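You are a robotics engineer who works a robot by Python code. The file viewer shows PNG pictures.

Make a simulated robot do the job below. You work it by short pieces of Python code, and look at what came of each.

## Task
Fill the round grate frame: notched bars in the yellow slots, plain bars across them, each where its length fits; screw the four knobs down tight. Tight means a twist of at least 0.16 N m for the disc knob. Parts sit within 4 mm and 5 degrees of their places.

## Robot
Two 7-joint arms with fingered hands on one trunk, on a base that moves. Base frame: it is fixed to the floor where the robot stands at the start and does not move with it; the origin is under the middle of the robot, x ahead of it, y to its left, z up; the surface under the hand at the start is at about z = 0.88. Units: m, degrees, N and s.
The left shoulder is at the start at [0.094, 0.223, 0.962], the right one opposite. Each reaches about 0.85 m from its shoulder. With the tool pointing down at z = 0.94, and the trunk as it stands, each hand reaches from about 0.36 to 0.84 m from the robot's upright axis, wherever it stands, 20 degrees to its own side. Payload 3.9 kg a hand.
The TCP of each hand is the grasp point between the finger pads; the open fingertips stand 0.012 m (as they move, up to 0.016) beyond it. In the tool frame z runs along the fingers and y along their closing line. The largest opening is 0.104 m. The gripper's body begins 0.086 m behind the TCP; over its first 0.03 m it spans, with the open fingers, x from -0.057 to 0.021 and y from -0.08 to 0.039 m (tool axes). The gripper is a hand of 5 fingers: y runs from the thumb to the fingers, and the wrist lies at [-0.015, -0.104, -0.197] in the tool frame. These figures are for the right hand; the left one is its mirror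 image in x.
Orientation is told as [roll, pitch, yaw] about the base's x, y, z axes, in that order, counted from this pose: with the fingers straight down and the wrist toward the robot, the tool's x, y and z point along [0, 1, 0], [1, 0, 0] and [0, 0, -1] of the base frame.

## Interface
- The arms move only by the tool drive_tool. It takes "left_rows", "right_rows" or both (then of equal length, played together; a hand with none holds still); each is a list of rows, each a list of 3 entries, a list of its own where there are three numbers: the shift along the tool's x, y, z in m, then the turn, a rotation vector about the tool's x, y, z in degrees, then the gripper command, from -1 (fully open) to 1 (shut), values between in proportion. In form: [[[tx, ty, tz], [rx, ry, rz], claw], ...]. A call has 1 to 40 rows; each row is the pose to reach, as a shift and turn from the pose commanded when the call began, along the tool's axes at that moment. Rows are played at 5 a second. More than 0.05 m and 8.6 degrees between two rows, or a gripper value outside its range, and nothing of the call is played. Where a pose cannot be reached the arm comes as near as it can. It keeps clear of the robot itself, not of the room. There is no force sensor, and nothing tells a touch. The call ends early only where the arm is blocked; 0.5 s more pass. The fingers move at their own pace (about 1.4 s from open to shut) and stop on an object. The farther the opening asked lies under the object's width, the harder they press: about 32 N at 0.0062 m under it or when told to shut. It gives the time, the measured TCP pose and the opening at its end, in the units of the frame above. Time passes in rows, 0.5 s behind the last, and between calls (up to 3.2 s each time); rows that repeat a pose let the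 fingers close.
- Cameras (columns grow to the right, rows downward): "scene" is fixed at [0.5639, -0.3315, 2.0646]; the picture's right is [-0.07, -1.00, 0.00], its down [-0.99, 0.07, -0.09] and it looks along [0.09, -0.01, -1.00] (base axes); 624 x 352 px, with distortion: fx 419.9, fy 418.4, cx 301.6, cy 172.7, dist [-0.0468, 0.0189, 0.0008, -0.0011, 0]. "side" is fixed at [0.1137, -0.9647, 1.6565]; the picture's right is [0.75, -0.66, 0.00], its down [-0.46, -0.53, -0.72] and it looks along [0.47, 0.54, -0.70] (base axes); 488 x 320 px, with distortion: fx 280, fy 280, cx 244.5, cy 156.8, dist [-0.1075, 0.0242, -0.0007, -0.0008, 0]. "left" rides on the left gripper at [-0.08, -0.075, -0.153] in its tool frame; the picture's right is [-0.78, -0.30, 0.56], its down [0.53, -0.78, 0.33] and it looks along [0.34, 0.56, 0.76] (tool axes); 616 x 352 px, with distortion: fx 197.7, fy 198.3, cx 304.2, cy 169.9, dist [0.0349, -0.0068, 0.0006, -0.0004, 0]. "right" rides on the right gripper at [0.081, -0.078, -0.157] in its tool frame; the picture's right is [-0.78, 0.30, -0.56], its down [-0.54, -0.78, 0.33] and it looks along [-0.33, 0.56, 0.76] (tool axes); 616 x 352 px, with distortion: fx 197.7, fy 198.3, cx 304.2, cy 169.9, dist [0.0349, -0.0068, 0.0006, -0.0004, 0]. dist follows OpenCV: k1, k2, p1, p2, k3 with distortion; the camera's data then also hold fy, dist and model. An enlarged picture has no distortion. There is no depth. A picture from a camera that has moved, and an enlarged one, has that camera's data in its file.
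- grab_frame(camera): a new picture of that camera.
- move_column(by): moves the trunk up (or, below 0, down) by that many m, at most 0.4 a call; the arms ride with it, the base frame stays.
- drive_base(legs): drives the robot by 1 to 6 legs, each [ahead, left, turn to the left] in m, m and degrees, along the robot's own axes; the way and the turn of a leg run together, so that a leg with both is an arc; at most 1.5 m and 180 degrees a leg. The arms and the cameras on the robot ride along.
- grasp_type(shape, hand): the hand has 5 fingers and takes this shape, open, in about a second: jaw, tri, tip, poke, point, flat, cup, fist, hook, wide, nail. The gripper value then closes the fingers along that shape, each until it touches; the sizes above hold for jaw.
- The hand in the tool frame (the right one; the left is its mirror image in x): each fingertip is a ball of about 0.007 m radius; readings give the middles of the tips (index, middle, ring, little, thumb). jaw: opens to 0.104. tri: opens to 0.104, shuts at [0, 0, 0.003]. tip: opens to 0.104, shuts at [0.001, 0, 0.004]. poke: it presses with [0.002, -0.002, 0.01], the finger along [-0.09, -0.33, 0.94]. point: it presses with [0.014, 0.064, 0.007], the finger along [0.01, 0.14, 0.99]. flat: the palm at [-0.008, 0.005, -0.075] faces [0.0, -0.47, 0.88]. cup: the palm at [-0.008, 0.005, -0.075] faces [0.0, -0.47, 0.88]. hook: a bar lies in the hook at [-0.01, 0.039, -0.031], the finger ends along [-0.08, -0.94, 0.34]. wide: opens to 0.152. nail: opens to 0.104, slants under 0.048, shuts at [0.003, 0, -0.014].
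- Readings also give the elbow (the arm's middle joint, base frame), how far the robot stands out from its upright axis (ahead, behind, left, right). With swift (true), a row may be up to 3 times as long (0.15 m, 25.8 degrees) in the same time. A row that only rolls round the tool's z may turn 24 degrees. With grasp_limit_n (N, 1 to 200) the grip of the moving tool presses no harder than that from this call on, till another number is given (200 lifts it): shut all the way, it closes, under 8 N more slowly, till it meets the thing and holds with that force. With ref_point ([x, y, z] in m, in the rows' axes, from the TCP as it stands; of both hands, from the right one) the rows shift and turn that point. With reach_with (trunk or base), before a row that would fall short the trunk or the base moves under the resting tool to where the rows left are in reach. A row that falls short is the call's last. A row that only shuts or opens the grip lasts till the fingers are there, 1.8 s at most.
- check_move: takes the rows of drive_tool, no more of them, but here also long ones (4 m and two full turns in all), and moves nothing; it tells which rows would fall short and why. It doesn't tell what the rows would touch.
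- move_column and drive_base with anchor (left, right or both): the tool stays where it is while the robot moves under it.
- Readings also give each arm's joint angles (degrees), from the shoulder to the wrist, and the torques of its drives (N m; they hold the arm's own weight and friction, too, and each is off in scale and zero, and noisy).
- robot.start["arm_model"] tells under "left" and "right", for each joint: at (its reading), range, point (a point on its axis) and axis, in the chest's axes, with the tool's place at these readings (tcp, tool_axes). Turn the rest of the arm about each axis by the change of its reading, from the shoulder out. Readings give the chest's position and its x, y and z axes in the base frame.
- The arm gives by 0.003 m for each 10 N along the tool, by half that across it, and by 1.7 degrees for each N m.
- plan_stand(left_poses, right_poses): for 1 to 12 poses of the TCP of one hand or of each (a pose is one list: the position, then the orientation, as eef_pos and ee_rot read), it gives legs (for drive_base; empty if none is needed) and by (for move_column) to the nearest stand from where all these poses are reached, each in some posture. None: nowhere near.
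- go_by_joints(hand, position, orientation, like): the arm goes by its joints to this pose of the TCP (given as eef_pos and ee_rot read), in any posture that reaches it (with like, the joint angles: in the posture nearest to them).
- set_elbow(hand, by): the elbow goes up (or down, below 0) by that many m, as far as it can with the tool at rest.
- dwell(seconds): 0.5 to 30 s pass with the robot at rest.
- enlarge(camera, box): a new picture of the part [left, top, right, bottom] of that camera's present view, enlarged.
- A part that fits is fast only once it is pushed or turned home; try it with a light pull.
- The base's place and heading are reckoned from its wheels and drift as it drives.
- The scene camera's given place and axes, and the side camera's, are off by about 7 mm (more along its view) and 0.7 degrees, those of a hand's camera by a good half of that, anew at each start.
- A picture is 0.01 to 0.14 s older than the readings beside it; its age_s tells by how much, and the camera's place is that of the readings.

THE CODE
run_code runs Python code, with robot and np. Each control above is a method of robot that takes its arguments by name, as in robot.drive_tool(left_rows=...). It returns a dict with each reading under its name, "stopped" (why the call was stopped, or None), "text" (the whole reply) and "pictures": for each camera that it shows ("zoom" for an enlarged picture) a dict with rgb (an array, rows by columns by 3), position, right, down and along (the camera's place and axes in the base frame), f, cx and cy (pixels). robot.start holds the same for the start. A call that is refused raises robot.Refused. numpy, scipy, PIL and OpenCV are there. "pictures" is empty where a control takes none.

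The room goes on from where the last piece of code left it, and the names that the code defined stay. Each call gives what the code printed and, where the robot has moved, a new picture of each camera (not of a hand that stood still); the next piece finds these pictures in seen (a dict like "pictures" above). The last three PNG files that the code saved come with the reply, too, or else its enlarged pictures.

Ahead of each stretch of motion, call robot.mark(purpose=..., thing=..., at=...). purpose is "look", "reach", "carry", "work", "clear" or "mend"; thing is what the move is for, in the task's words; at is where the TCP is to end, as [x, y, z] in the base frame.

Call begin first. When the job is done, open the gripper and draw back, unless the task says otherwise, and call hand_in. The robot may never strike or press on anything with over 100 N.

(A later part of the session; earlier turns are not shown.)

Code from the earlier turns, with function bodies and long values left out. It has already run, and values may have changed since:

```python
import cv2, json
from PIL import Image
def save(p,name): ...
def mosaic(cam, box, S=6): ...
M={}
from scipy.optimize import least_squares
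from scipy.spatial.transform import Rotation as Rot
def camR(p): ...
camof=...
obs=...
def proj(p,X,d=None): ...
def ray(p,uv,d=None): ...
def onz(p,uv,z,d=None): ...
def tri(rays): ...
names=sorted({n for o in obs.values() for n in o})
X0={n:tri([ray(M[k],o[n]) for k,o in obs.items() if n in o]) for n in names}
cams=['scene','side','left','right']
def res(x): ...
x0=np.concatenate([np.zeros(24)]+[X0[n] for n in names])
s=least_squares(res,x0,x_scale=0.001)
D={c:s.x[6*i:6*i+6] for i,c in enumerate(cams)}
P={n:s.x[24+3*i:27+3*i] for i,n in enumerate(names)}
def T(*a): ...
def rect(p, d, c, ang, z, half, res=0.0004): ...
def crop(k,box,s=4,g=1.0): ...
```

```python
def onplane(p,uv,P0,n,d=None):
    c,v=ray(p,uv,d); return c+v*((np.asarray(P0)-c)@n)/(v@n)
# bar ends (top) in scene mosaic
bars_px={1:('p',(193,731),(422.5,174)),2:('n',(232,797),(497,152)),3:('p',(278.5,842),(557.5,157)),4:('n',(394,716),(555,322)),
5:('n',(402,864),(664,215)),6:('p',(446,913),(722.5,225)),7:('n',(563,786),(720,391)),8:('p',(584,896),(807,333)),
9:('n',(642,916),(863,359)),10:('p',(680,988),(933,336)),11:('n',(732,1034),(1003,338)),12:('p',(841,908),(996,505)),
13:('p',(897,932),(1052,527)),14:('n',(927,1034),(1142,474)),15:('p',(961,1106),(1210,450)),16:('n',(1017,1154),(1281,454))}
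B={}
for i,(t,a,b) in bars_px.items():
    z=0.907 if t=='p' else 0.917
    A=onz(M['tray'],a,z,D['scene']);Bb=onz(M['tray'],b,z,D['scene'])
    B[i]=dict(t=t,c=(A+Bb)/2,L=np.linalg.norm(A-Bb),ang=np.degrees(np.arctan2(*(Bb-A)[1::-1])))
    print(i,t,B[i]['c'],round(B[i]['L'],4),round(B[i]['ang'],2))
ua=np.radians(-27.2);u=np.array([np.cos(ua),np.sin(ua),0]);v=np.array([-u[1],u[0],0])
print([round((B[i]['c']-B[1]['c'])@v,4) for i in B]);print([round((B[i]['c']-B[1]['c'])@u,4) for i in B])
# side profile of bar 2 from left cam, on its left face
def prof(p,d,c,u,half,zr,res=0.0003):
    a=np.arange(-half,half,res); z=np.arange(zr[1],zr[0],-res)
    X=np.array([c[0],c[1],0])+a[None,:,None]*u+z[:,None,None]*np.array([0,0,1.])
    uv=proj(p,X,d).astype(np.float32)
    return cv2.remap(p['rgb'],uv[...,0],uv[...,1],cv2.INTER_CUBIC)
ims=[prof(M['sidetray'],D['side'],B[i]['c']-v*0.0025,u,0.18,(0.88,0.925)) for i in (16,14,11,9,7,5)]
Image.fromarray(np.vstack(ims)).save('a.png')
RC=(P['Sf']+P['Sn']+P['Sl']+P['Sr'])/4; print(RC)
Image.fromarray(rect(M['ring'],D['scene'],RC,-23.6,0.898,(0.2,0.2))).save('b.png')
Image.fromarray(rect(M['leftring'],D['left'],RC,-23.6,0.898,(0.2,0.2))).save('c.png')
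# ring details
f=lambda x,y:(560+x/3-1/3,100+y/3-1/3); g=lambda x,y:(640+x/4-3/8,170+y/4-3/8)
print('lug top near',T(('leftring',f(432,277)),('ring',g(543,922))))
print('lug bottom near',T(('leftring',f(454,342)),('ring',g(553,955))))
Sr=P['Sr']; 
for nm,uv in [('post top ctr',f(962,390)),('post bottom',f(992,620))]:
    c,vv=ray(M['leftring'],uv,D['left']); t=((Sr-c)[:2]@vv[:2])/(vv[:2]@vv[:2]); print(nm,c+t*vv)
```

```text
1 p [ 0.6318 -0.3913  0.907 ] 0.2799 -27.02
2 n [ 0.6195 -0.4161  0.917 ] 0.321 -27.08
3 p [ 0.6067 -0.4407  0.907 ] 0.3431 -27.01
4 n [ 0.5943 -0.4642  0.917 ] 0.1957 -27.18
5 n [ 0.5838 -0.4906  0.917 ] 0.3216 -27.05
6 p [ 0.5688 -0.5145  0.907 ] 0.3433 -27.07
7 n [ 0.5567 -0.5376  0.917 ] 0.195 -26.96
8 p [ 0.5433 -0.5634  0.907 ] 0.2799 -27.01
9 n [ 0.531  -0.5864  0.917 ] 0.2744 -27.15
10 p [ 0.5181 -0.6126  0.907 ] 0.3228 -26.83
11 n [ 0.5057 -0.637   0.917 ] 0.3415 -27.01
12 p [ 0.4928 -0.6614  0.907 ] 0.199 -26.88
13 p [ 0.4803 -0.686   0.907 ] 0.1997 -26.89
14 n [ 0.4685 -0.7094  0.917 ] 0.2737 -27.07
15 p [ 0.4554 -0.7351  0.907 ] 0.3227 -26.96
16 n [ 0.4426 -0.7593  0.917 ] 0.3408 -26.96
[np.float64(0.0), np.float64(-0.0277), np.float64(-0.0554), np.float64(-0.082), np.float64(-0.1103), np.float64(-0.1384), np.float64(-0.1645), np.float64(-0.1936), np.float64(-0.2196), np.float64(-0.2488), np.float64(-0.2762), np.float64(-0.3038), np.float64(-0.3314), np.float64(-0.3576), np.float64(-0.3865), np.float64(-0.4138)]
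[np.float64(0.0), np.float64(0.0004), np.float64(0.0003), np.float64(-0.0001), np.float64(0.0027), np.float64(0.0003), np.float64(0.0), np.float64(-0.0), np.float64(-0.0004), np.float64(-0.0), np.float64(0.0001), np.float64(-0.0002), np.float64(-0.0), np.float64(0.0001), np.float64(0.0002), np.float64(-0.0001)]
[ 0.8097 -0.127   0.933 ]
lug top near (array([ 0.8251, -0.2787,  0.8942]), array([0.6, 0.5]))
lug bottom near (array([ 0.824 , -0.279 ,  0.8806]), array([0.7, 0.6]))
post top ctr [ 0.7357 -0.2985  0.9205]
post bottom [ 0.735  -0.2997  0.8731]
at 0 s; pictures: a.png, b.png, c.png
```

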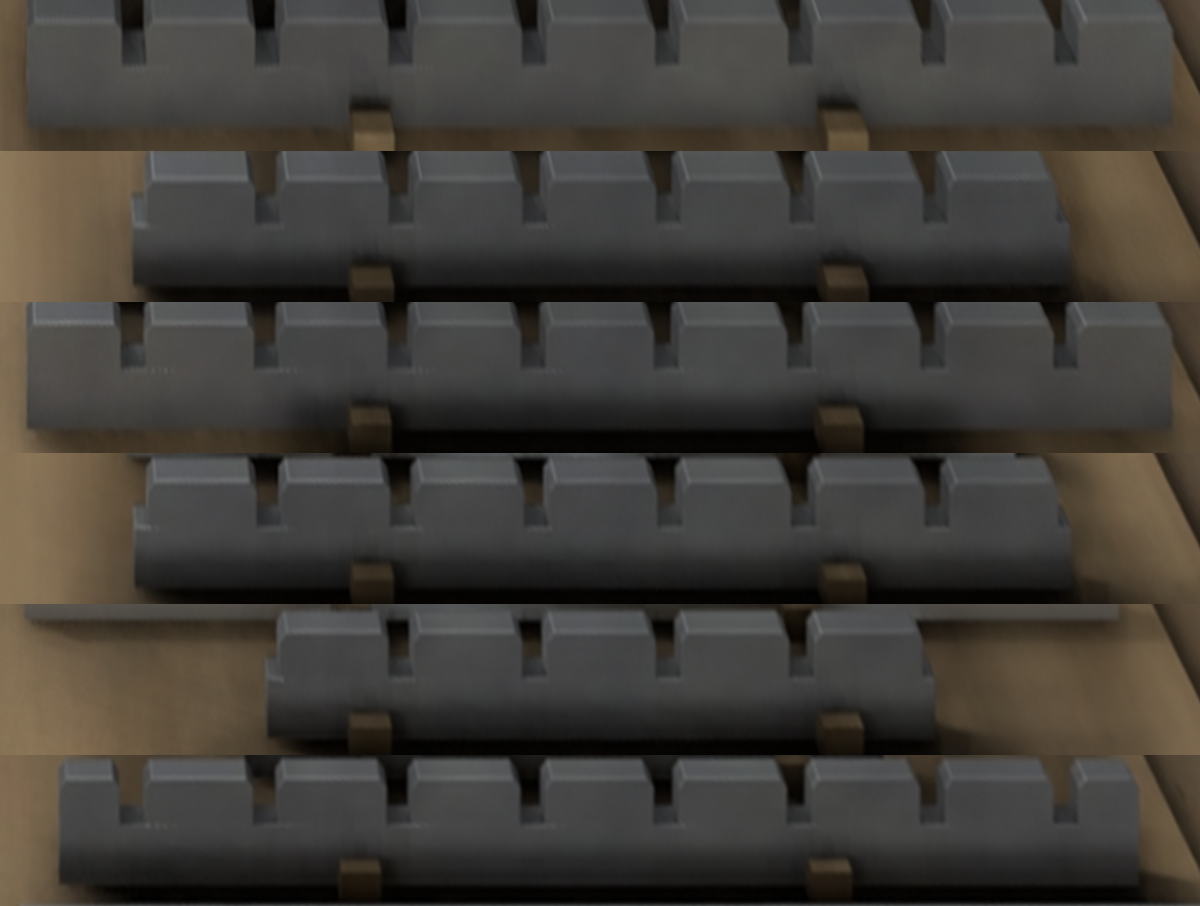

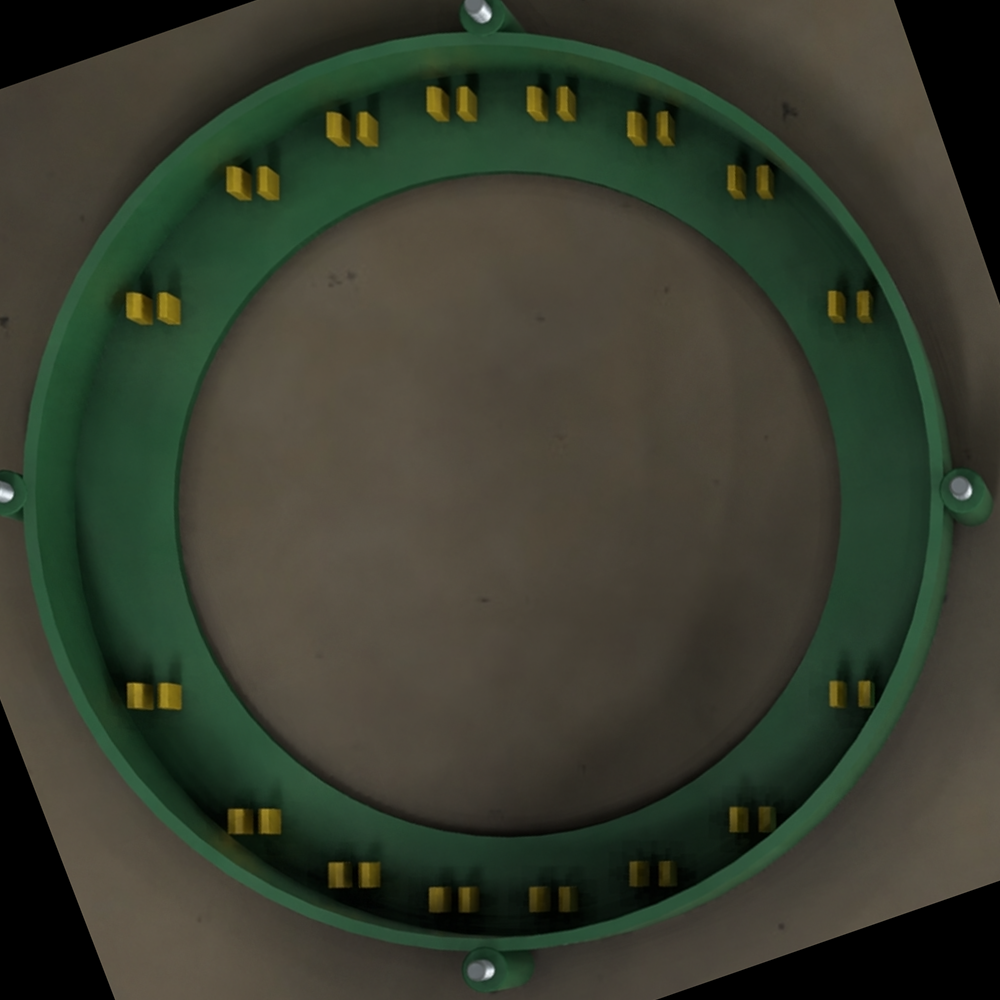

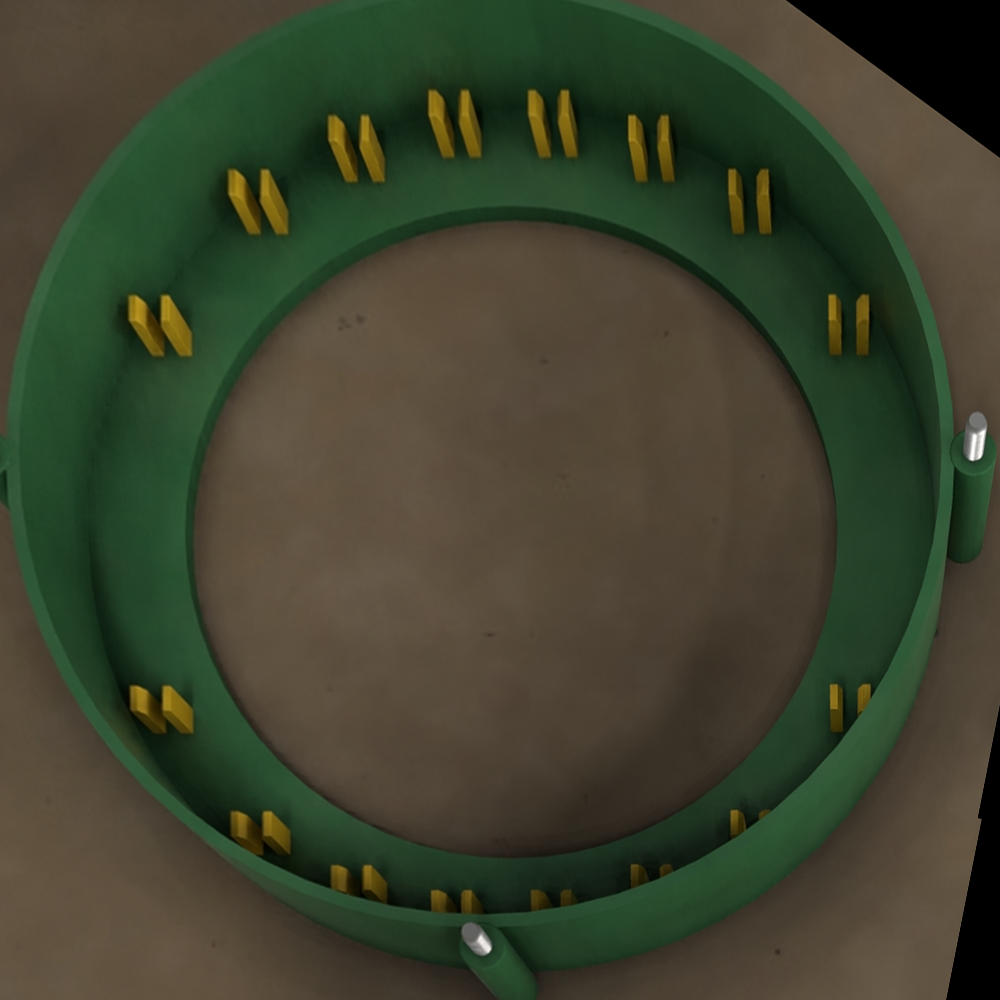

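```python
sc=robot.start['pictures']['scene']
def undist(p,uv):
    K=np.array([[p['f'],0,p['cx']],[0,p['fy'],p['cy']],[0,0,1]])
    n=cv2.undistortPoints(np.array([[uv]],float),K,np.array(p['dist']))[0,0]
    return (n[0]*p['f']+p['cx'],n[1]*p['f']+p['cy'])
for nm,uv,z in [('tab nl',(108,203),0.8745),('tab nr',(450,319),0.8745),('tab fl',(174,30),0.8745),('tab fr',(501,137),0.8745),('base front',(234,279),0.2),('base front',(234,279),0.3),('base r',(292,335),0.2),('base l',(171,335),0.2)]:
    print(nm,z,onz(sc,undist(sc,uv),z,D['scene']))
R0=np.array([[0,1,0],[1,0,0],[0,0,-1.]]).T
def Rrpy(r): return Rot.from_euler('xyz',r,degrees=True).as_matrix()@R0
def rpyR(R): return Rot.from_matrix(R@R0.T).as_euler('xyz',degrees=True)
ra=np.radians(-23.65);ru=np.array([np.cos(ra),np.sin(ra),0]);rv=np.array([-ru[1],ru[0],0])
def ps(poses,hand='right'):
    r=robot.plan_stand(**{hand+'_poses':[[float(x) for x in p] for p in poses]})
    return r if r is None else {k:v for k,v in r.items() if k in('legs','by','text')}
c=np.array([RC[0],RC[1],0.915])
picks=[[*B[i]['c'],0,0,63] for i in (1,16)]
pn=[[*(c+rv*s),0,0,66.4] for s in(-0.14,0.14)]
pp=[[*(c+ru*s),0,0,-23.6] for s in(-0.14,0.14)]
print(ps(picks)); print(ps(picks+pn)); print(ps(picks+pn+pp))
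print(ps([[*P['Sf'],0,0,y] for y in(-60,0,60)]))
Image.fromarray(mosaic('side',[0,100,260,320],4)['rgb']).save('a.png')
```

```text
tab nl 0.8745 [0.6232 0.215  0.8745]
tab nr 0.8745 [ 0.2214 -0.7285  0.8745]
tab fl 0.8745 [1.1227 0.0002 0.8745]
tab fr 0.8745 [ 0.7267 -0.934   0.8745]
base front 0.2 [ 0.2786 -0.0189  0.2   ]
base front 0.3 [ 0.2939 -0.0356  0.3   ]
base r 0.2 [ 0.0176 -0.2544  0.2   ]
base l 0.2 [0.0574 0.2722 0.2   ]
{'text': 'legs: [[0.075, -0.225, 0.0]]\nby: 0.0', 'legs': [[0.075, -0.225, 0.0]], 'by': 0.0}
{'text': 'legs: [[0.15, -0.15, 0.0], [0.0, 0.0, 30.0]]\nby: 0.0', 'legs': [[0.15, -0.15, 0.0], [0.0, 0.0, 30.0]], 'by': 0.0}
{'text': 'legs: [[0.15, -0.15, 0.0], [0.0, 0.0, 30.0]]\nby: 0.0', 'legs': [[0.15, -0.15, 0.0], [0.0, 0.0, 30.0]], 'by': 0.0}
{'text': 'legs: [[0.225, 0.075, 0.0], [0.0, 0.0, 30.0]]\nby: 0.0', 'legs': [[0.225, 0.075, 0.0], [0.0, 0.0, 30.0]], 'by': 0.0}
at 0 s; pictures: scene, side, a.png
```

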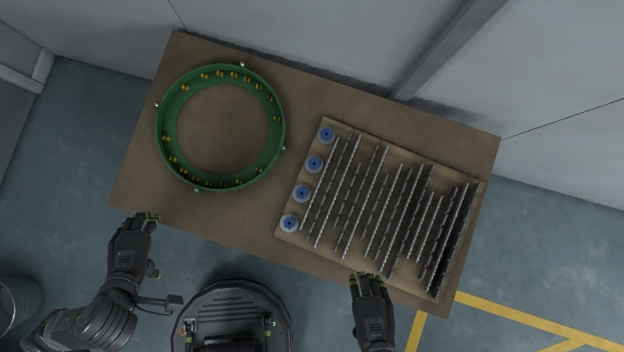

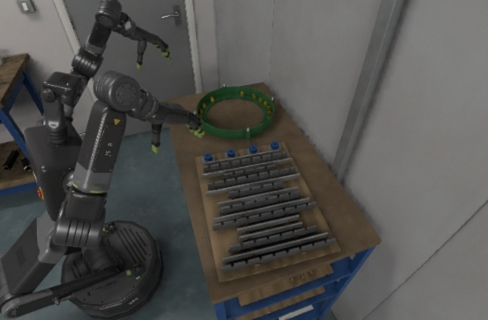

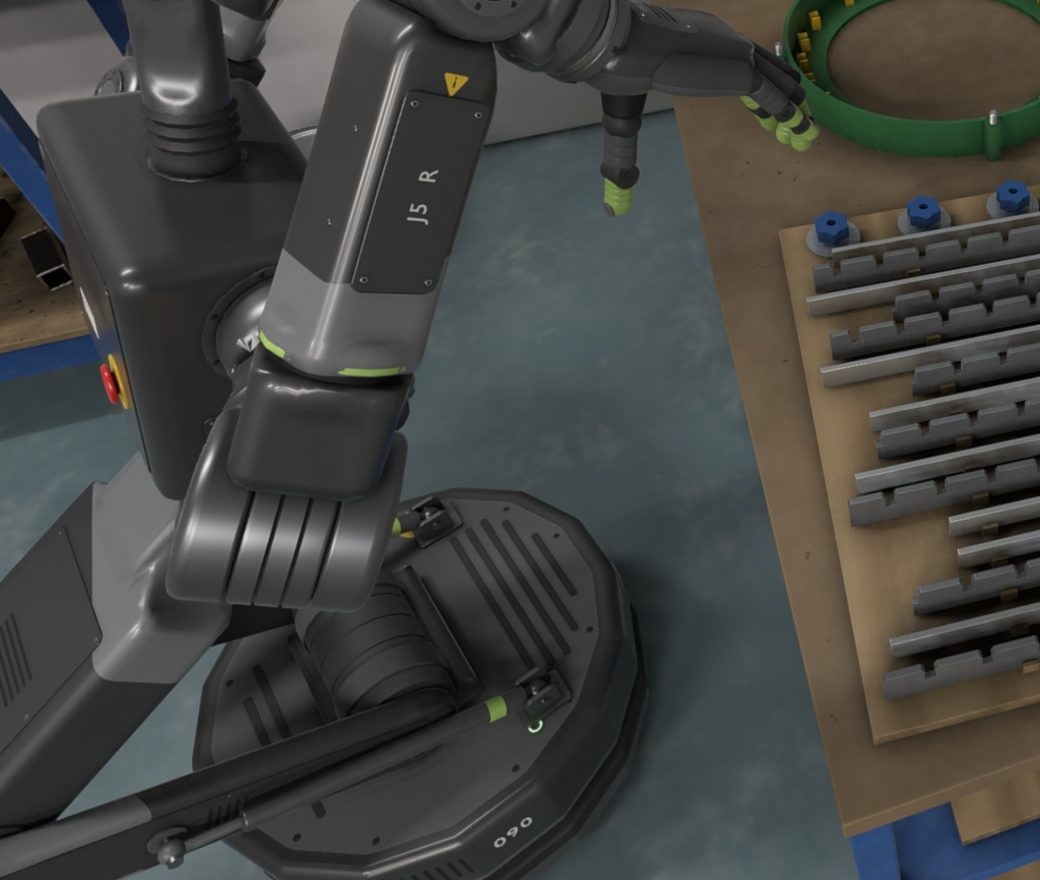

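```python
AM=robot.start['arm_model']
def fk(h,q,full=False):
    m=AM[h]; R=np.eye(3); t=np.zeros(3); pts=[];axs=[]
    for i in range(7):
        a=np.array(m['axis'][i]);a=a/np.linalg.norm(a);p=np.array(m['point'][i])
        pts.append(R@p+t);axs.append(R@a)
        Ri=cv2.Rodrigues(a*np.radians(q[i]-m['at'][i]))[0]
        t=R@(p-Ri@p)+t; R=R@Ri
    X=R@np.array(m['tcp'])+t; Rt=R@np.array(m['tool_axes']).T
    return (X,Rt,np.array(pts),np.array(axs)) if full else (X,Rt)
def ik(h,X,Rt,q0,it=60,margin=3):
    rg=np.array(AM[h]['range']); lo,hi=rg[:,0]+margin,rg[:,1]-margin
    q=np.clip(np.array(q0,float),lo,hi)
    for _ in range(it):
        x,R,p,a=fk(h,q,True)
        e=np.r_[X-x,0.3*cv2.Rodrigues(Rt@R.T)[0].ravel()]
        if np.linalg.norm(e)<2e-4: break
        J=np.vstack([np.cross(a,x-p).T,0.3*a.T])
        w=np.ones(7)
        for _2 in range(3):
            Jw=J*w; dq=np.degrees(Jw.T@np.linalg.solve(Jw@Jw.T+1e-4*np.eye(6),e))
            bad=((q<=lo+1e-6)&(dq<0))|((q>=hi-1e-6)&(dq>0))
            if not bad.any():break
            w[bad]=0
        dq*=min(1,15/max(np.abs(dq).max(),1e-9)); q=np.clip(q+dq,lo,hi)
    return q,np.linalg.norm(e)
def chest(bx,by,hd,cp=(0.0576,0,0.973),pitch=17.3):
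    Rz=Rot.from_euler('z',hd,degrees=True).as_matrix()
    return Rz@np.array(cp)+[bx,by,0],Rz@Rot.from_euler('y',pitch,degrees=True).as_matrix()
def evalp(h,ch,poses,q0=None):
    q=AM[h]['at'] if q0 is None else q0; out=[]
    for p in poses:
        X=ch[1].T@(np.array(p[:3])-ch[0]); Rt=ch[1].T@Rrpy(p[3:])
        q,e=ik(h,X,Rt,q); pts=fk(h,q,True)[2]@ch[1].T+ch[0]
        out.append((q.copy(),e,pts[3],np.linalg.norm(pts[5]-pts[1])))
    return out
allp=picks[::-1]+pn+pp
for st in [(0.15,-0.15,30),(0.13,-0.10,30),(0.13,-0.10,20),(0.14,-0.07,25)]:
  for cp,pi in [((0.0576,0,0.973),17.3),((0.03,0,1.12),8)]:
    print(st,cp,'edge dist',round(0.489-0.92*st[0]+0.392*st[1],3))
    for p,(q,e,el,d) in zip(allp,evalp('right',chest(*st,cp,pi),allp)): print('  ',np.round(p,2),np.round(q),round(e,4),el,round(d,3))
# cabinet foot
print(onz(M['righttray'],(279,1208),0.0,D['right']),onz(M['righttray'],(279,1208),0.1,D['right']))
Image.fromarray(mosaic('left',[280,215,616,352],3)['rgb']).save('a.png')
Image.fromarray(mosaic('right',[0,0,330,352],3)['rgb']).save('b.png')
```

```text
(0.15, -0.15, 30) (0.0576, 0, 0.973) edge dist 0.292
   [ 0.44 -0.76  0.92  0.    0.   63.  ] [  77.  141.  -86.   50.  151. -112. -115.] 0.0 [ 0.2721 -0.59    1.0862] 0.589
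   [ 0.63 -0.39  0.91  0.    0.   63.  ] [ 94. 125. -56. 120. 129. -75. -33.] 0.0 [ 0.3383 -0.6185  1.0129] 0.352
   [ 0.75 -0.26  0.92  0.    0.   66.4 ] [ 81.  83. -33. 105. 104. -85. -13.] 0.0 [ 0.5499 -0.5483  0.9559] 0.416
   [ 0.87  0.    0.92  0.    0.   66.4 ] [102.  33. -46.  65.  73. -88. -11.] 0.0001 [ 0.6702 -0.2942  0.9501] 0.553
   [  0.68  -0.07   0.92   0.     0.   -23.6 ] [ 139.   38.  -99.  114.   86. -112.  121.] 0.0 [ 0.636  -0.3404  1.1012] 0.377
   [  0.94  -0.18   0.92   0.     0.   -23.6 ] [ 133.   47. -105.   72.   69.  -89.   74.] 0.0 [ 0.643  -0.3826  1.0596] 0.535
(0.15, -0.15, 30) (0.03, 0, 1.12) edge dist 0.292
   [ 0.44 -0.76  0.92  0.    0.   63.  ] [ 110.  140.  -82.   63.  111. -111. -102.] 0.0 [ 0.2293 -0.6193  1.0674] 0.559
   [ 0.63 -0.39  0.91  0.    0.   63.  ] [ 150.  130. -116.  124.   93.  -89.  -31.] 0.0 [ 0.3532 -0.5928  0.9568] 0.334
   [ 0.75 -0.26  0.92  0.    0.   66.4 ] [ 149.   86. -144.  107.  106.  -51.  -23.] 0.0 [ 0.5129 -0.5719  1.1338] 0.409
   [ 0.87  0.    0.92  0.    0.   66.4 ] [ 116.   33. -127.   63.  132.  -38.  -24.] 0.0002 [ 0.639  -0.3159  1.1897] 0.558
   [  0.68  -0.07   0.92   0.     0.   -23.6 ] [ 136.   24. -137.  115.   83.  -76.  136.] 0.0001 [ 0.5966 -0.2877  1.29  ] 0.371
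   [  0.94  -0.18   0.92   0.     0.   -23.6 ] [ 124.   38. -141.   70.   82.  -60.   89.] 0.0 [ 0.6286 -0.3493  1.2173] 0.539
(0.13, -0.1, 30) (0.0576, 0, 0.973) edge dist 0.33
   [ 0.44 -0.76  0.92  0.    0.   63.  ] [  70.  133.  -96.   35.  161. -112. -124.] 0.0239 [ 0.3058 -0.5475  1.0869] 0.613
   [ 0.63 -0.39  0.91  0.    0.   63.  ] [ 57. 142. -55. 110. 160. -60. -70.] 0.0 [ 0.3    -0.5062  1.1587] 0.396
   [ 0.75 -0.26  0.92  0.    0.   66.4 ] [ 23. 129. -18.  98. 159. -52. -55.] 0.0 [ 0.4487 -0.4677  1.1668] 0.445
   [ 0.87  0.    0.92  0.    0.   66.4 ] [-33. 144.  40.  64. 147. -52. -31.] 0.0002 [ 0.6031 -0.292   1.1253] 0.556
   [  0.68  -0.07   0.92   0.     0.   -23.6 ] [-11. 144.  43. 118.  97. -85. 115.] 0.0 [ 0.535  -0.3303  1.1969] 0.36
   [  0.94  -0.18   0.92   0.     0.   -23.6 ] [-29. 137.  38.  69.  91. -71.  71.] 0.0 [ 0.593  -0.3356  1.1237] 0.543
(0.13, -0.1, 30) (0.03, 0, 1.12) edge dist 0.33
   [ 0.44 -0.76  0.92  0.    0.   63.  ] [ 103.  127.  -85.   36.  114. -112. -117.] 0.0002 [ 0.28   -0.5848  1.1029] 0.611
   [ 0.63 -0.39  0.91  0.    0.   63.  ] [112. 122. -99. 114. 110. -68. -45.] 0.0 [ 0.3104 -0.583   1.0755] 0.379
   [ 0.75 -0.26  0.92  0.    0.   66.4 ] [ 112.   90. -105.  100.  109.  -57.  -33.] 0.0 [ 0.4784 -0.5325  1.1153] 0.438
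   [ 0.87  0.    0.92  0.    0.   66.4 ] [ 105.   43. -104.   62.  113.  -49.  -24.] 0.0 [ 0.6221 -0.3116  1.1402] 0.561
   [  0.68  -0.07   0.92   0.     0.   -23.6 ] [ 122.   44. -120.  119.   69.  -93.  127.] 0.0 [ 0.6061 -0.3293  1.2074] 0.353
   [  0.94  -0.18   0.92   0.     0.   -23.6 ] [ 115.   48. -122.   67.   71.  -66.   80.] 0.0001 [ 0.6097 -0.3469  1.1738] 0.546
(0.13, -0.1, 20) (0.0576, 0, 0.973) edge dist 0.33
   [ 0.44 -0.76  0.92  0.    0.   63.  ] [  60.  124.  -80.   38.  161. -112. -119.] 0.0047 [ 0.2856 -0.5776  1.0901] 0.609
   [ 0.63 -0.39  0.91  0.    0.   63.  ] [ 44. 133. -36. 109. 160. -57. -65.] 0.0 [ 0.3036 -0.536   1.1616] 0.399
   [ 0.75 -0.26  0.92  0.    0.   66.4 ] [  1. 132.   6.  93. 161. -51. -54.] 0.0002 [ 0.452  -0.4745  1.1701] 0.464
   [ 0.87  0.    0.92  0.    0.   66.4 ] [-55. 144.  84.  61. 111. -61. -16.] 0.0645 [ 0.603  -0.3506  1.0443] 0.564
   [  0.68  -0.07   0.92   0.     0.   -23.6 ] [ -50.  144.   91.  111.   78. -112.  111.] 0.009 [ 0.5945 -0.3536  1.0693] 0.391
   [  0.94  -0.18   0.92   0.     0.   -23.6 ] [-54. 144.  83.  58.  68. -85.  65.] 0.0121 [ 0.6017 -0.3511  1.0486] 0.57
(0.13, -0.1, 20) (0.03, 0, 1.12) edge dist 0.33
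   [ 0.44 -0.76  0.92  0.    0.   63.  ] [ 114.  119.  -86.   48.  108. -112. -106.] 0.0 [ 0.2411 -0.6092  1.0776] 0.591
   [ 0.63 -0.39  0.91  0.    0.   63.  ] [ 126.  107. -113.  112.  107.  -67.  -40.] 0.0 [ 0.319  -0.6062  1.0735] 0.388
   [ 0.75 -0.26  0.92  0.    0.   66.4 ] [ 122.   71. -121.   93.  118.  -49.  -36.] 0.0 [ 0.4816 -0.5316  1.1559] 0.462
   [ 0.87  0.    0.92  0.    0.   66.4 ] [ 106.   22. -113.   45.  130.  -49.  -35.] 0.0 [ 0.5958 -0.2789  1.1503] 0.597
   [  0.68  -0.07   0.92   0.     0.   -23.6 ] [ 138.   16. -142.  110.   85.  -65.  129.] 0.0 [ 0.5341 -0.2687  1.309 ] 0.393
   [  0.94  -0.18   0.92   0.     0.   -23.6 ] [ 117.   25. -139.   53.   92.  -55.   75.] 0.0 [ 0.5863 -0.3029  1.1991] 0.581
(0.14, -0.07, 25) (0.0576, 0, 0.973) edge dist 0.333
   [ 0.44 -0.76  0.92  0.    0.   63.  ] [  66.  127.  -92.   32.  161. -112. -125.] 0.0328 [ 0.3096 -0.5358  1.0823] 0.616
   [ 0.63 -0.39  0.91  0.    0.   63.  ] [ 54. 138. -51. 107. 160. -62. -72.] 0.0001 [ 0.299  -0.4951  1.1554] 0.407
   [ 0.75 -0.26  0.92  0.    0.   66.4 ] [ 18. 128. -11.  96. 159. -54. -57.] 0.0 [ 0.4443 -0.4584  1.1624] 0.451
   [ 0.87  0.    0.92  0.    0.   66.4 ] [-38. 144.  51.  64. 139. -55. -29.] 0.0001 [ 0.6053 -0.2951  1.1091] 0.555
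   [  0.68  -0.07   0.92   0.     0.   -23.6 ] [-13. 144.  48. 119.  96. -85. 114.] 0.0 [ 0.53   -0.3307  1.1928] 0.355
   [  0.94  -0.18   0.92   0.     0.   -23.6 ] [-32. 139.  42.  68.  90. -70.  69.] 0.0 [ 0.5887 -0.3299  1.1206] 0.544
(0.14, -0.07, 25) (0.03, 0, 1.12) edge dist 0.333
   [ 0.44 -0.76  0.92  0.    0.   63.  ] [  93.  114.  -99.   19.  131. -112. -128.] 0.0002 [ 0.3221 -0.5686  1.1224] 0.628
   [ 0.63 -0.39  0.91  0.    0.   63.  ] [ 80. 117. -83. 110. 126. -55. -57.] 0.0 [ 0.3093 -0.5666  1.1586] 0.393
   [ 0.75 -0.26  0.92  0.    0.   66.4 ] [ 76.  86. -68.  98. 109. -59. -36.] 0.0 [ 0.4696 -0.5194  1.108 ] 0.446
   [ 0.87  0.    0.92  0.    0.   66.4 ] [ 87.  39. -69.  62.  89. -64. -23.] 0.0 [ 0.6148 -0.3018  1.0723] 0.561
   [  0.68  -0.07   0.92   0.     0.   -23.6 ] [  92.   47.  -84.  121.   54. -112.  115.] 0.0 [ 0.606  -0.3441  1.0937] 0.347
   [  0.94  -0.18   0.92   0.     0.   -23.6 ] [ 94.  48. -84.  67.  52. -78.  71.] 0.0001 [ 0.6045 -0.3503  1.1029] 0.548
[ 0.2347 -0.6965  0.    ] [ 0.2376 -0.6711  0.1   ]
at 0 s; pictures: a.png, b.png
```

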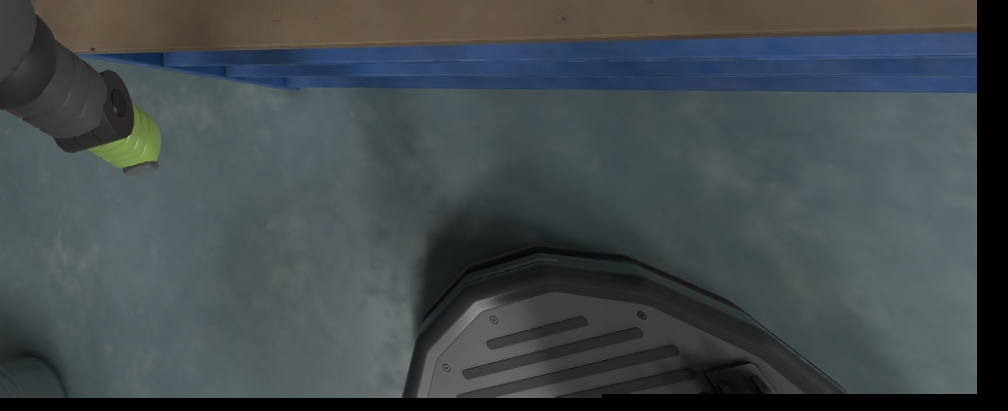

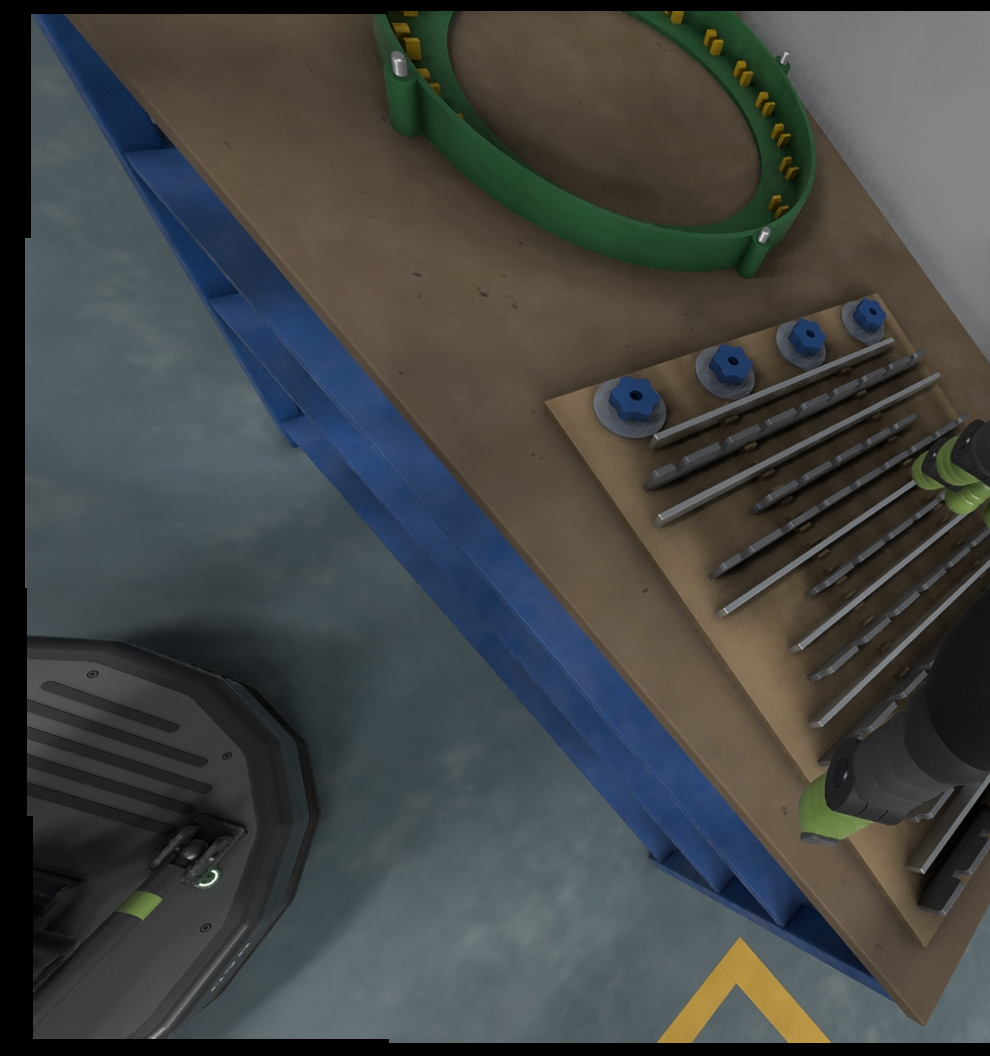

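```python
pr=mosaic('right',[0,0,330,352],3)
for z in (0.03,0.08):
    pts=np.array([onz(pr,uv,z,D['right']) for uv in [(30,637),(130,642),(215,672),(268,705),(305,752),(319,800),(316,835),(290,905),(240,975),(175,1035)]])
    print(z,np.round(pts[:,:2],3).tolist())
    print([ (a,round(float((pts[:,:2]@[np.cos(np.radians(a)),np.sin(np.radians(a))]).max()),3)) for a in (0,-23,-33,-43,-48,-53)])
print([round(float(onz(pr,uv,0.0,D['right'])@[0.92,-0.392,0]),3) for uv in [(292,446),(650,858)]])
# overlay fingertips in the fixed cameras
st=robot.start
def tips(r,h):
    return np.array(r[h+'_eef_pos'])+np.array(r[h+'_fingertips'])@Rrpy(r[h+'_ee_rot']).T
def overlay(p,d,pts,rad=0.007,s=2,g=0.7):
    im=cv2.resize(p['rgb'],None,fx=s,fy=s,interpolation=cv2.INTER_CUBIC); im=(255*(im/255.)**g).astype(np.uint8)
    for X in pts:
        uv=(proj(p,X,d)+0.5)*s-0.5; r=rad*p['f']*s/((X-p['position'])@p['along'])
        cv2.circle(im,(int(uv[0]*16),int(uv[1]*16)),int(r*16),(255,0,0),1,cv2.LINE_AA,4)
    return im
a=overlay(mosaic('side',[125,25,215,160]),D['side'],np.vstack([tips(st,'right'),tips(st,'left')]))
Image.fromarray(a).save('a.png')
Image.fromarray(overlay(M['righttray'],D['right'],tips(st,'right'),s=1)[250:1250,500:1230]).save('b.png')
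Image.fromarray(overlay(mosaic('left',[230,125,345,285]),D['left'],tips(st,'left'),s=1)).save('c.png')
```

```text
0.03 [[0.234, 0.198], [0.268, 0.117], [0.27, 0.017], [0.255, -0.063], [0.216, -0.142], [0.167, -0.198], [0.127, -0.224], [0.046, -0.253], [-0.035, -0.257], [-0.101, -0.239]]
[(0, 0.27), (-23, 0.259), (-33, 0.258), (-43, 0.257), (-48, 0.259), (-53, 0.258)]
0.08 [[0.236, 0.176], [0.268, 0.099], [0.27, 0.003], [0.255, -0.074], [0.218, -0.15], [0.171, -0.204], [0.133, -0.229], [0.054, -0.257], [-0.023, -0.261], [-0.087, -0.243]]
[(0, 0.27), (-23, 0.264), (-33, 0.264), (-43, 0.264), (-48, 0.266), (-53, 0.266)]
[0.489, 0.491]
at 0 s; pictures: a.png, b.png, c.png
```

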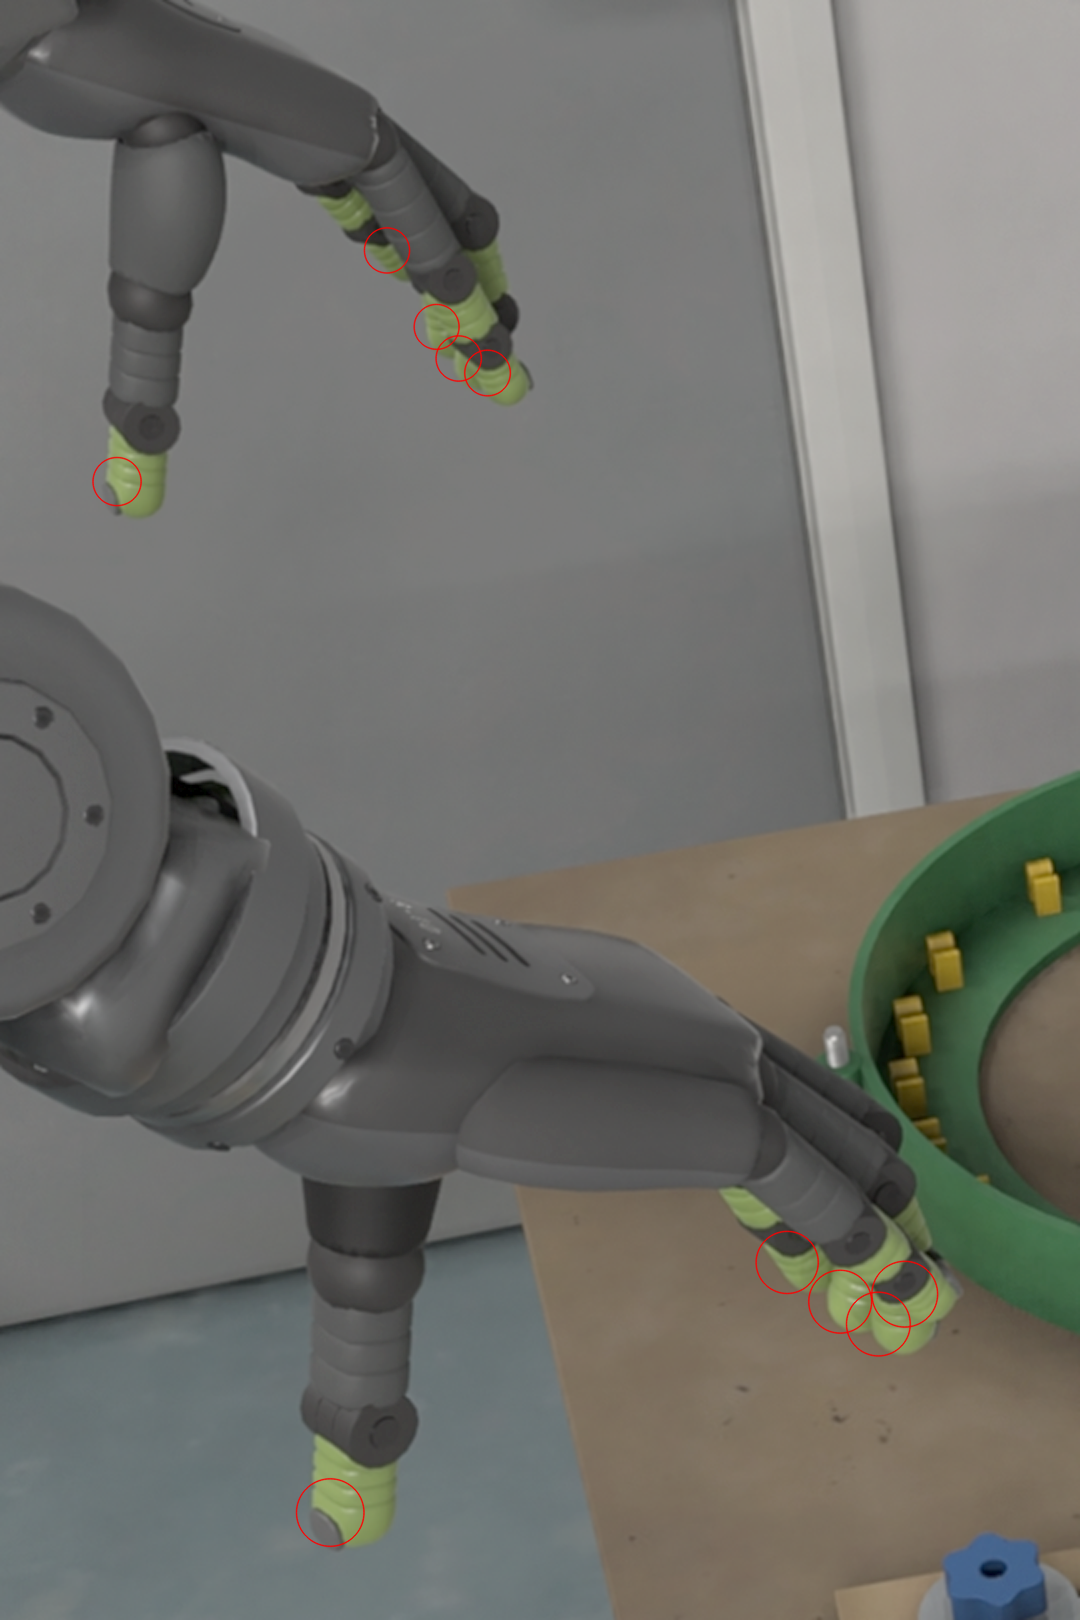

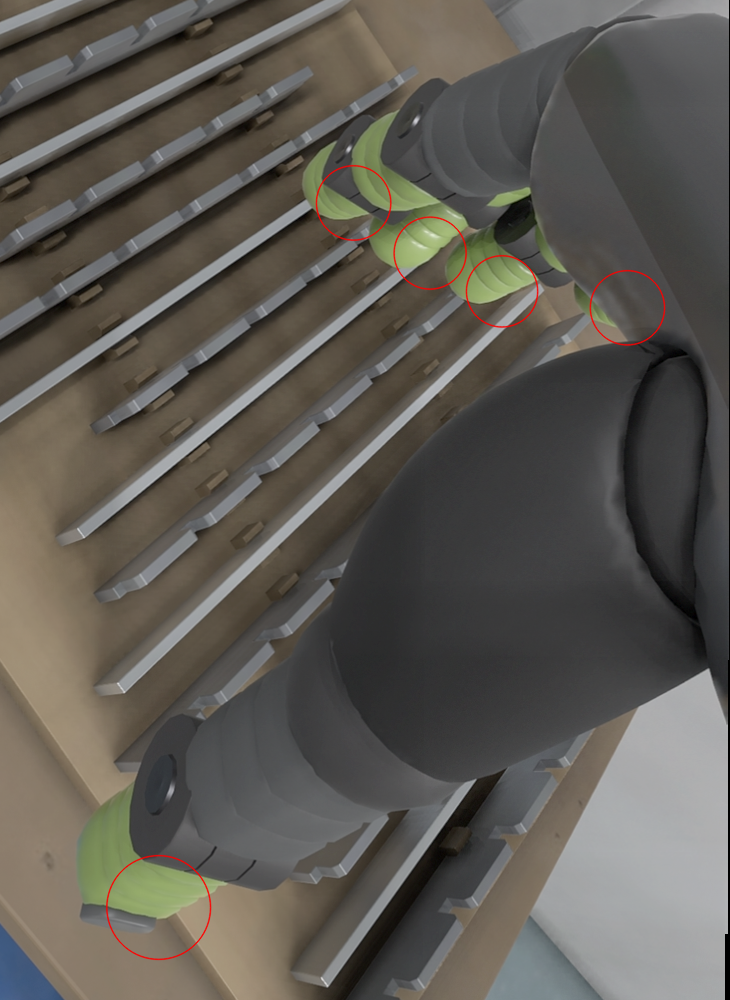

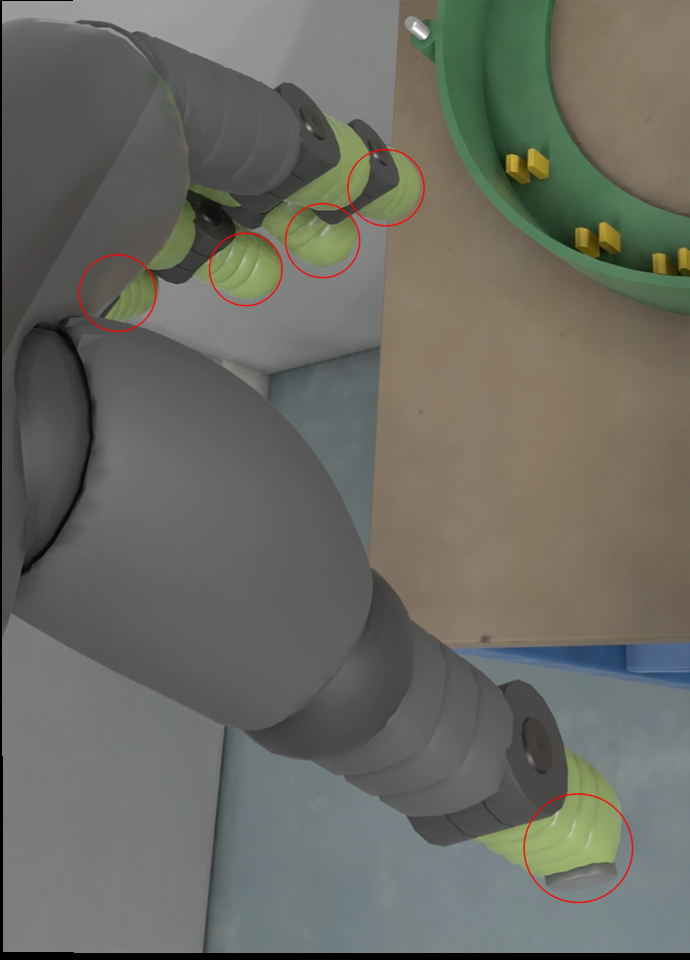

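```python
def show(r,keys=('clock','stopped','right_eef_pos','right_ee_rot','right_opening','right_fingertips','right_joint angles','right_joint torques','right_elbow','robot x, y, heading','chest position')):
    for k in keys:
        if k in r: print(k,r[k])
robot.mark(purpose='reach',thing='notched bars on the tray',at=[0.35,-0.437,1.33])
r=robot.move_column(by=0.15)
print(r['text'])
```

```text
clock: 2.4
left_eef_pos: [0.5036, -0.0321, 1.3542]
left_ee_rot: [0.2, 0.3, 0.0]
left_opening: 0.1038
left_shape: jaw
left_fingertips: [[-0.0063, 0.0581, 0.0027], [0.0111, 0.0579, 0.004], [0.0278, 0.0606, 0.0004], [0.0435, 0.057, -0.0195], [-0.0007, -0.0594, 0.0014]]
left_joint angles: [128.9, -10.1, -45.1, 39.0, 50.7, -114.8, 39.2]
left_joint torques: [16.28, 3.5, 2.4, 0.19, -0.38, 0.54, -0.11]
left_elbow: [0.2867, 0.1524, 1.3258]
right_eef_pos: [0.3461, -0.4384, 1.3336]
right_ee_rot: [0.1, 0.1, 0.1]
right_opening: 0.1036
right_shape: jaw
right_fingertips: [[0.0067, 0.0577, 0.0033], [-0.0121, 0.059, 0.0037], [-0.0277, 0.0588, 0.0002], [-0.0426, 0.0577, -0.018], [-0.0006, -0.0589, 0.002]]
right_joint angles: [12.7, 125.2, 32.3, 80.5, 120.4, -93.8, 9.8]
right_joint torques: [3.41, 12.35, 4.86, -2.65, 0.11, 0.81, 0.11]
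right_elbow: [0.0227, -0.4867, 1.3302]
trunk travel left (down, up): [-0.25, 0.141]
robot x, y, heading: [-0.0022, -0.0006, 0.1]
stands out: [0.58, 0.394, 0.284, 0.562]
chest position: [-0.0079, -0.0026, 1.1344]
chest axes: [[0.9972, 0.0002, -0.0748], [0.0, 1.0, 0.0025], [0.0748, -0.0025, 0.9972]]
at 2 s; pictures: scene, right, left, side
```

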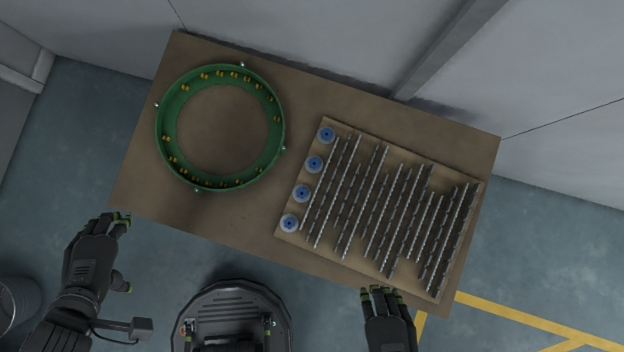

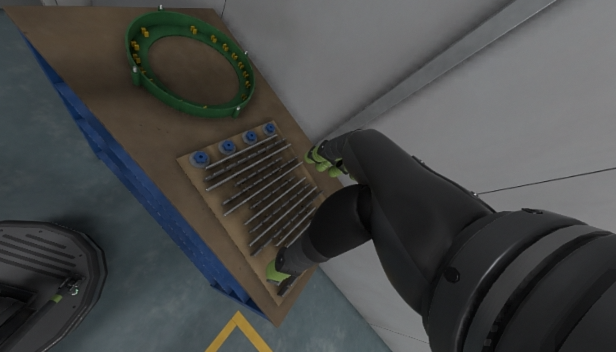

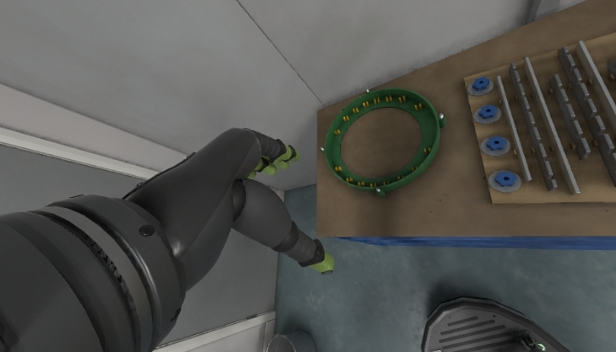

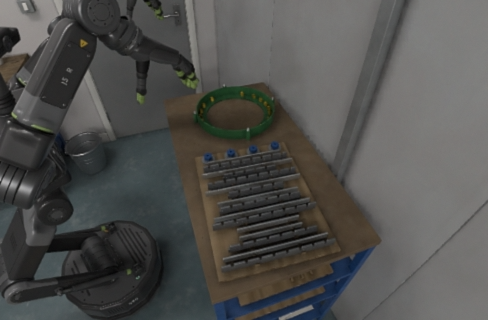

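```python
r1=r
M['right1']=mosaic('right',[110,0,330,290]); M['left1']=mosaic('left',[310,20,616,215])
nrm=np.array([0.92,-0.392]);lat=np.array([0.392,0.92])
def wrist(p): return np.array(p[:3])+Rrpy(p[3:])@np.array([-0.015,-0.104,-0.197])
pl=[[*B[i]['c'],0,0,63] for i in (16,15,1)]+pn+pp
pl+= [[p[0],p[1],p[2]+0.07,*p[3:]] for p in pl]
for hd in (10,20,30,40,50):
    best=None
    for l in np.arange(-0.25,0.1,0.01):
        b=nrm*0.178+lat*l
        ch=chest(b[0],b[1],hd,(-0.008,0,1.134),4.3); sh=ch[0]+ch[1]@np.array(AM['right']['point'][1])
        dd=[np.linalg.norm(wrist(p)-sh) for p in pl]
        if best is None or max(dd)<best[0]: best=(max(dd),b,l,np.round(dd,2))
    print(hd,best)
    ch=chest(*best[1],hd,(-0.008,0,1.134),4.3)
    if hd in(30,40):
        for p,(q,e,el,d) in zip(pl[:7],evalp('right',ch,pl[:7],r1['right_joint angles'])): print('  ',np.round(p,2),np.round(q),round(e,4),el,round(d,3))
print(ps(pl[:7]))
Image.fromarray(M['right1']['rgb']).save('a.png');Image.fromarray(M['left1']['rgb']).save('b.png')
```

```text
10 (np.float64(0.6223456814375521), array([ 0.1716, -0.0514]), np.float64(0.02000000000000024), array([0.62, 0.6 , 0.43, 0.5 , 0.62, 0.41, 0.61, 0.62, 0.6 , 0.43, 0.5 , 0.62, 0.41, 0.61]))
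20 (np.float64(0.6027733196918145), array([ 0.1598, -0.079 ]), np.float64(-0.009999999999999787), array([0.6 , 0.58, 0.4 , 0.47, 0.6 , 0.39, 0.59, 0.6 , 0.58, 0.4 , 0.47, 0.6 , 0.4 , 0.59]))
30 (np.float64(0.5913832236083014), array([ 0.1481, -0.1066]), np.float64(-0.039999999999999813), array([0.59, 0.57, 0.38, 0.45, 0.58, 0.38, 0.57, 0.59, 0.57, 0.38, 0.45, 0.58, 0.38, 0.57]))
   [ 0.44 -0.76  0.92  0.    0.   63.  ] [ -63.   46.   99.   55.   98. -112. -104.] 0.0194 [ 0.2395 -0.5983  1.0533] 0.576
   [ 0.46 -0.74  0.91  0.    0.   63.  ] [ -63.   46.   97.   59.  101. -112. -101.] 0.0015 [ 0.2383 -0.5978  1.0521] 0.568
   [ 0.63 -0.39  0.91  0.    0.   63.  ] [-44.  56.  64. 114.  97. -79. -38.] 0.0002 [ 0.3245 -0.5866  1.0141] 0.377
   [ 0.75 -0.26  0.92  0.    0.   66.4 ] [-38.  97.  34.  97. 115. -48. -34.] 0.0 [ 0.488  -0.5389  1.1607] 0.447
   [ 0.87  0.    0.92  0.    0.   66.4 ] [-63. 144.  40.  66. 146. -32. -36.] 0.031 [ 0.5985 -0.3119  1.2238] 0.549
   [  0.68  -0.07   0.92   0.     0.   -23.6 ] [-58. 144.  52. 113.  72. -84. 129.] 0.0001 [ 0.5904 -0.3139  1.2472] 0.381
   [  0.94  -0.18   0.92   0.     0.   -23.6 ] [-63. 144.  34.  61.  89. -53.  81.] 0.0023 [ 0.5988 -0.3133  1.2223] 0.564
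40 (np.float64(0.5786521955123674), array([ 0.1324, -0.1434]), np.float64(-0.07999999999999985), array([0.58, 0.56, 0.36, 0.43, 0.57, 0.38, 0.56, 0.58, 0.56, 0.36, 0.44, 0.58, 0.38, 0.56]))
   [ 0.44 -0.76  0.92  0.    0.   63.  ] [ -63.   32.  105.   64.   97. -112. -100.] 0.0289 [ 0.2312 -0.5994  1.0339] 0.557
   [ 0.46 -0.74  0.91  0.    0.   63.  ] [ -63.   32.  103.   67.   99. -112.  -97.] 0.011 [ 0.2314 -0.5992  1.0333] 0.549
   [ 0.63 -0.39  0.91  0.    0.   63.  ] [-43.  45.  72. 118.  92. -86. -36.] 0.0 [ 0.3368 -0.581   0.979 ] 0.361
   [ 0.75 -0.26  0.92  0.    0.   66.4 ] [-29.  79.  39. 101.  97. -62. -26.] 0.0 [ 0.4946 -0.5511  1.0825] 0.433
   [ 0.87  0.    0.92  0.    0.   66.4 ] [-63. 143.  30.  57. 161. -35. -44.] 0.0003 [ 0.613  -0.273   1.2205] 0.574
   [  0.68  -0.07   0.92   0.     0.   -23.6 ] [-48. 144.  35. 114.  78. -76. 134.] 0.0 [ 0.5864 -0.2898  1.2877] 0.378
   [  0.94  -0.18   0.92   0.     0.   -23.6 ] [-60. 134.  32.  64.  85. -56.  85.] 0.0001 [ 0.6117 -0.3272  1.221 ] 0.556
50 (np.float64(0.5714713870285851), array([ 0.1167, -0.1802]), np.float64(-0.11999999999999988), array([0.57, 0.55, 0.35, 0.42, 0.57, 0.38, 0.55, 0.57, 0.55, 0.35, 0.43, 0.57, 0.38, 0.55]))
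{'text': 'legs: [[0.15, -0.15, 0.0], [0.0, 0.0, 30.0]]\nby: -0.1', 'legs': [[0.15, -0.15, 0.0], [0.0, 0.0, 30.0]], 'by': -0.1}
at 2 s; pictures: scene, side, a.png, b.png
```

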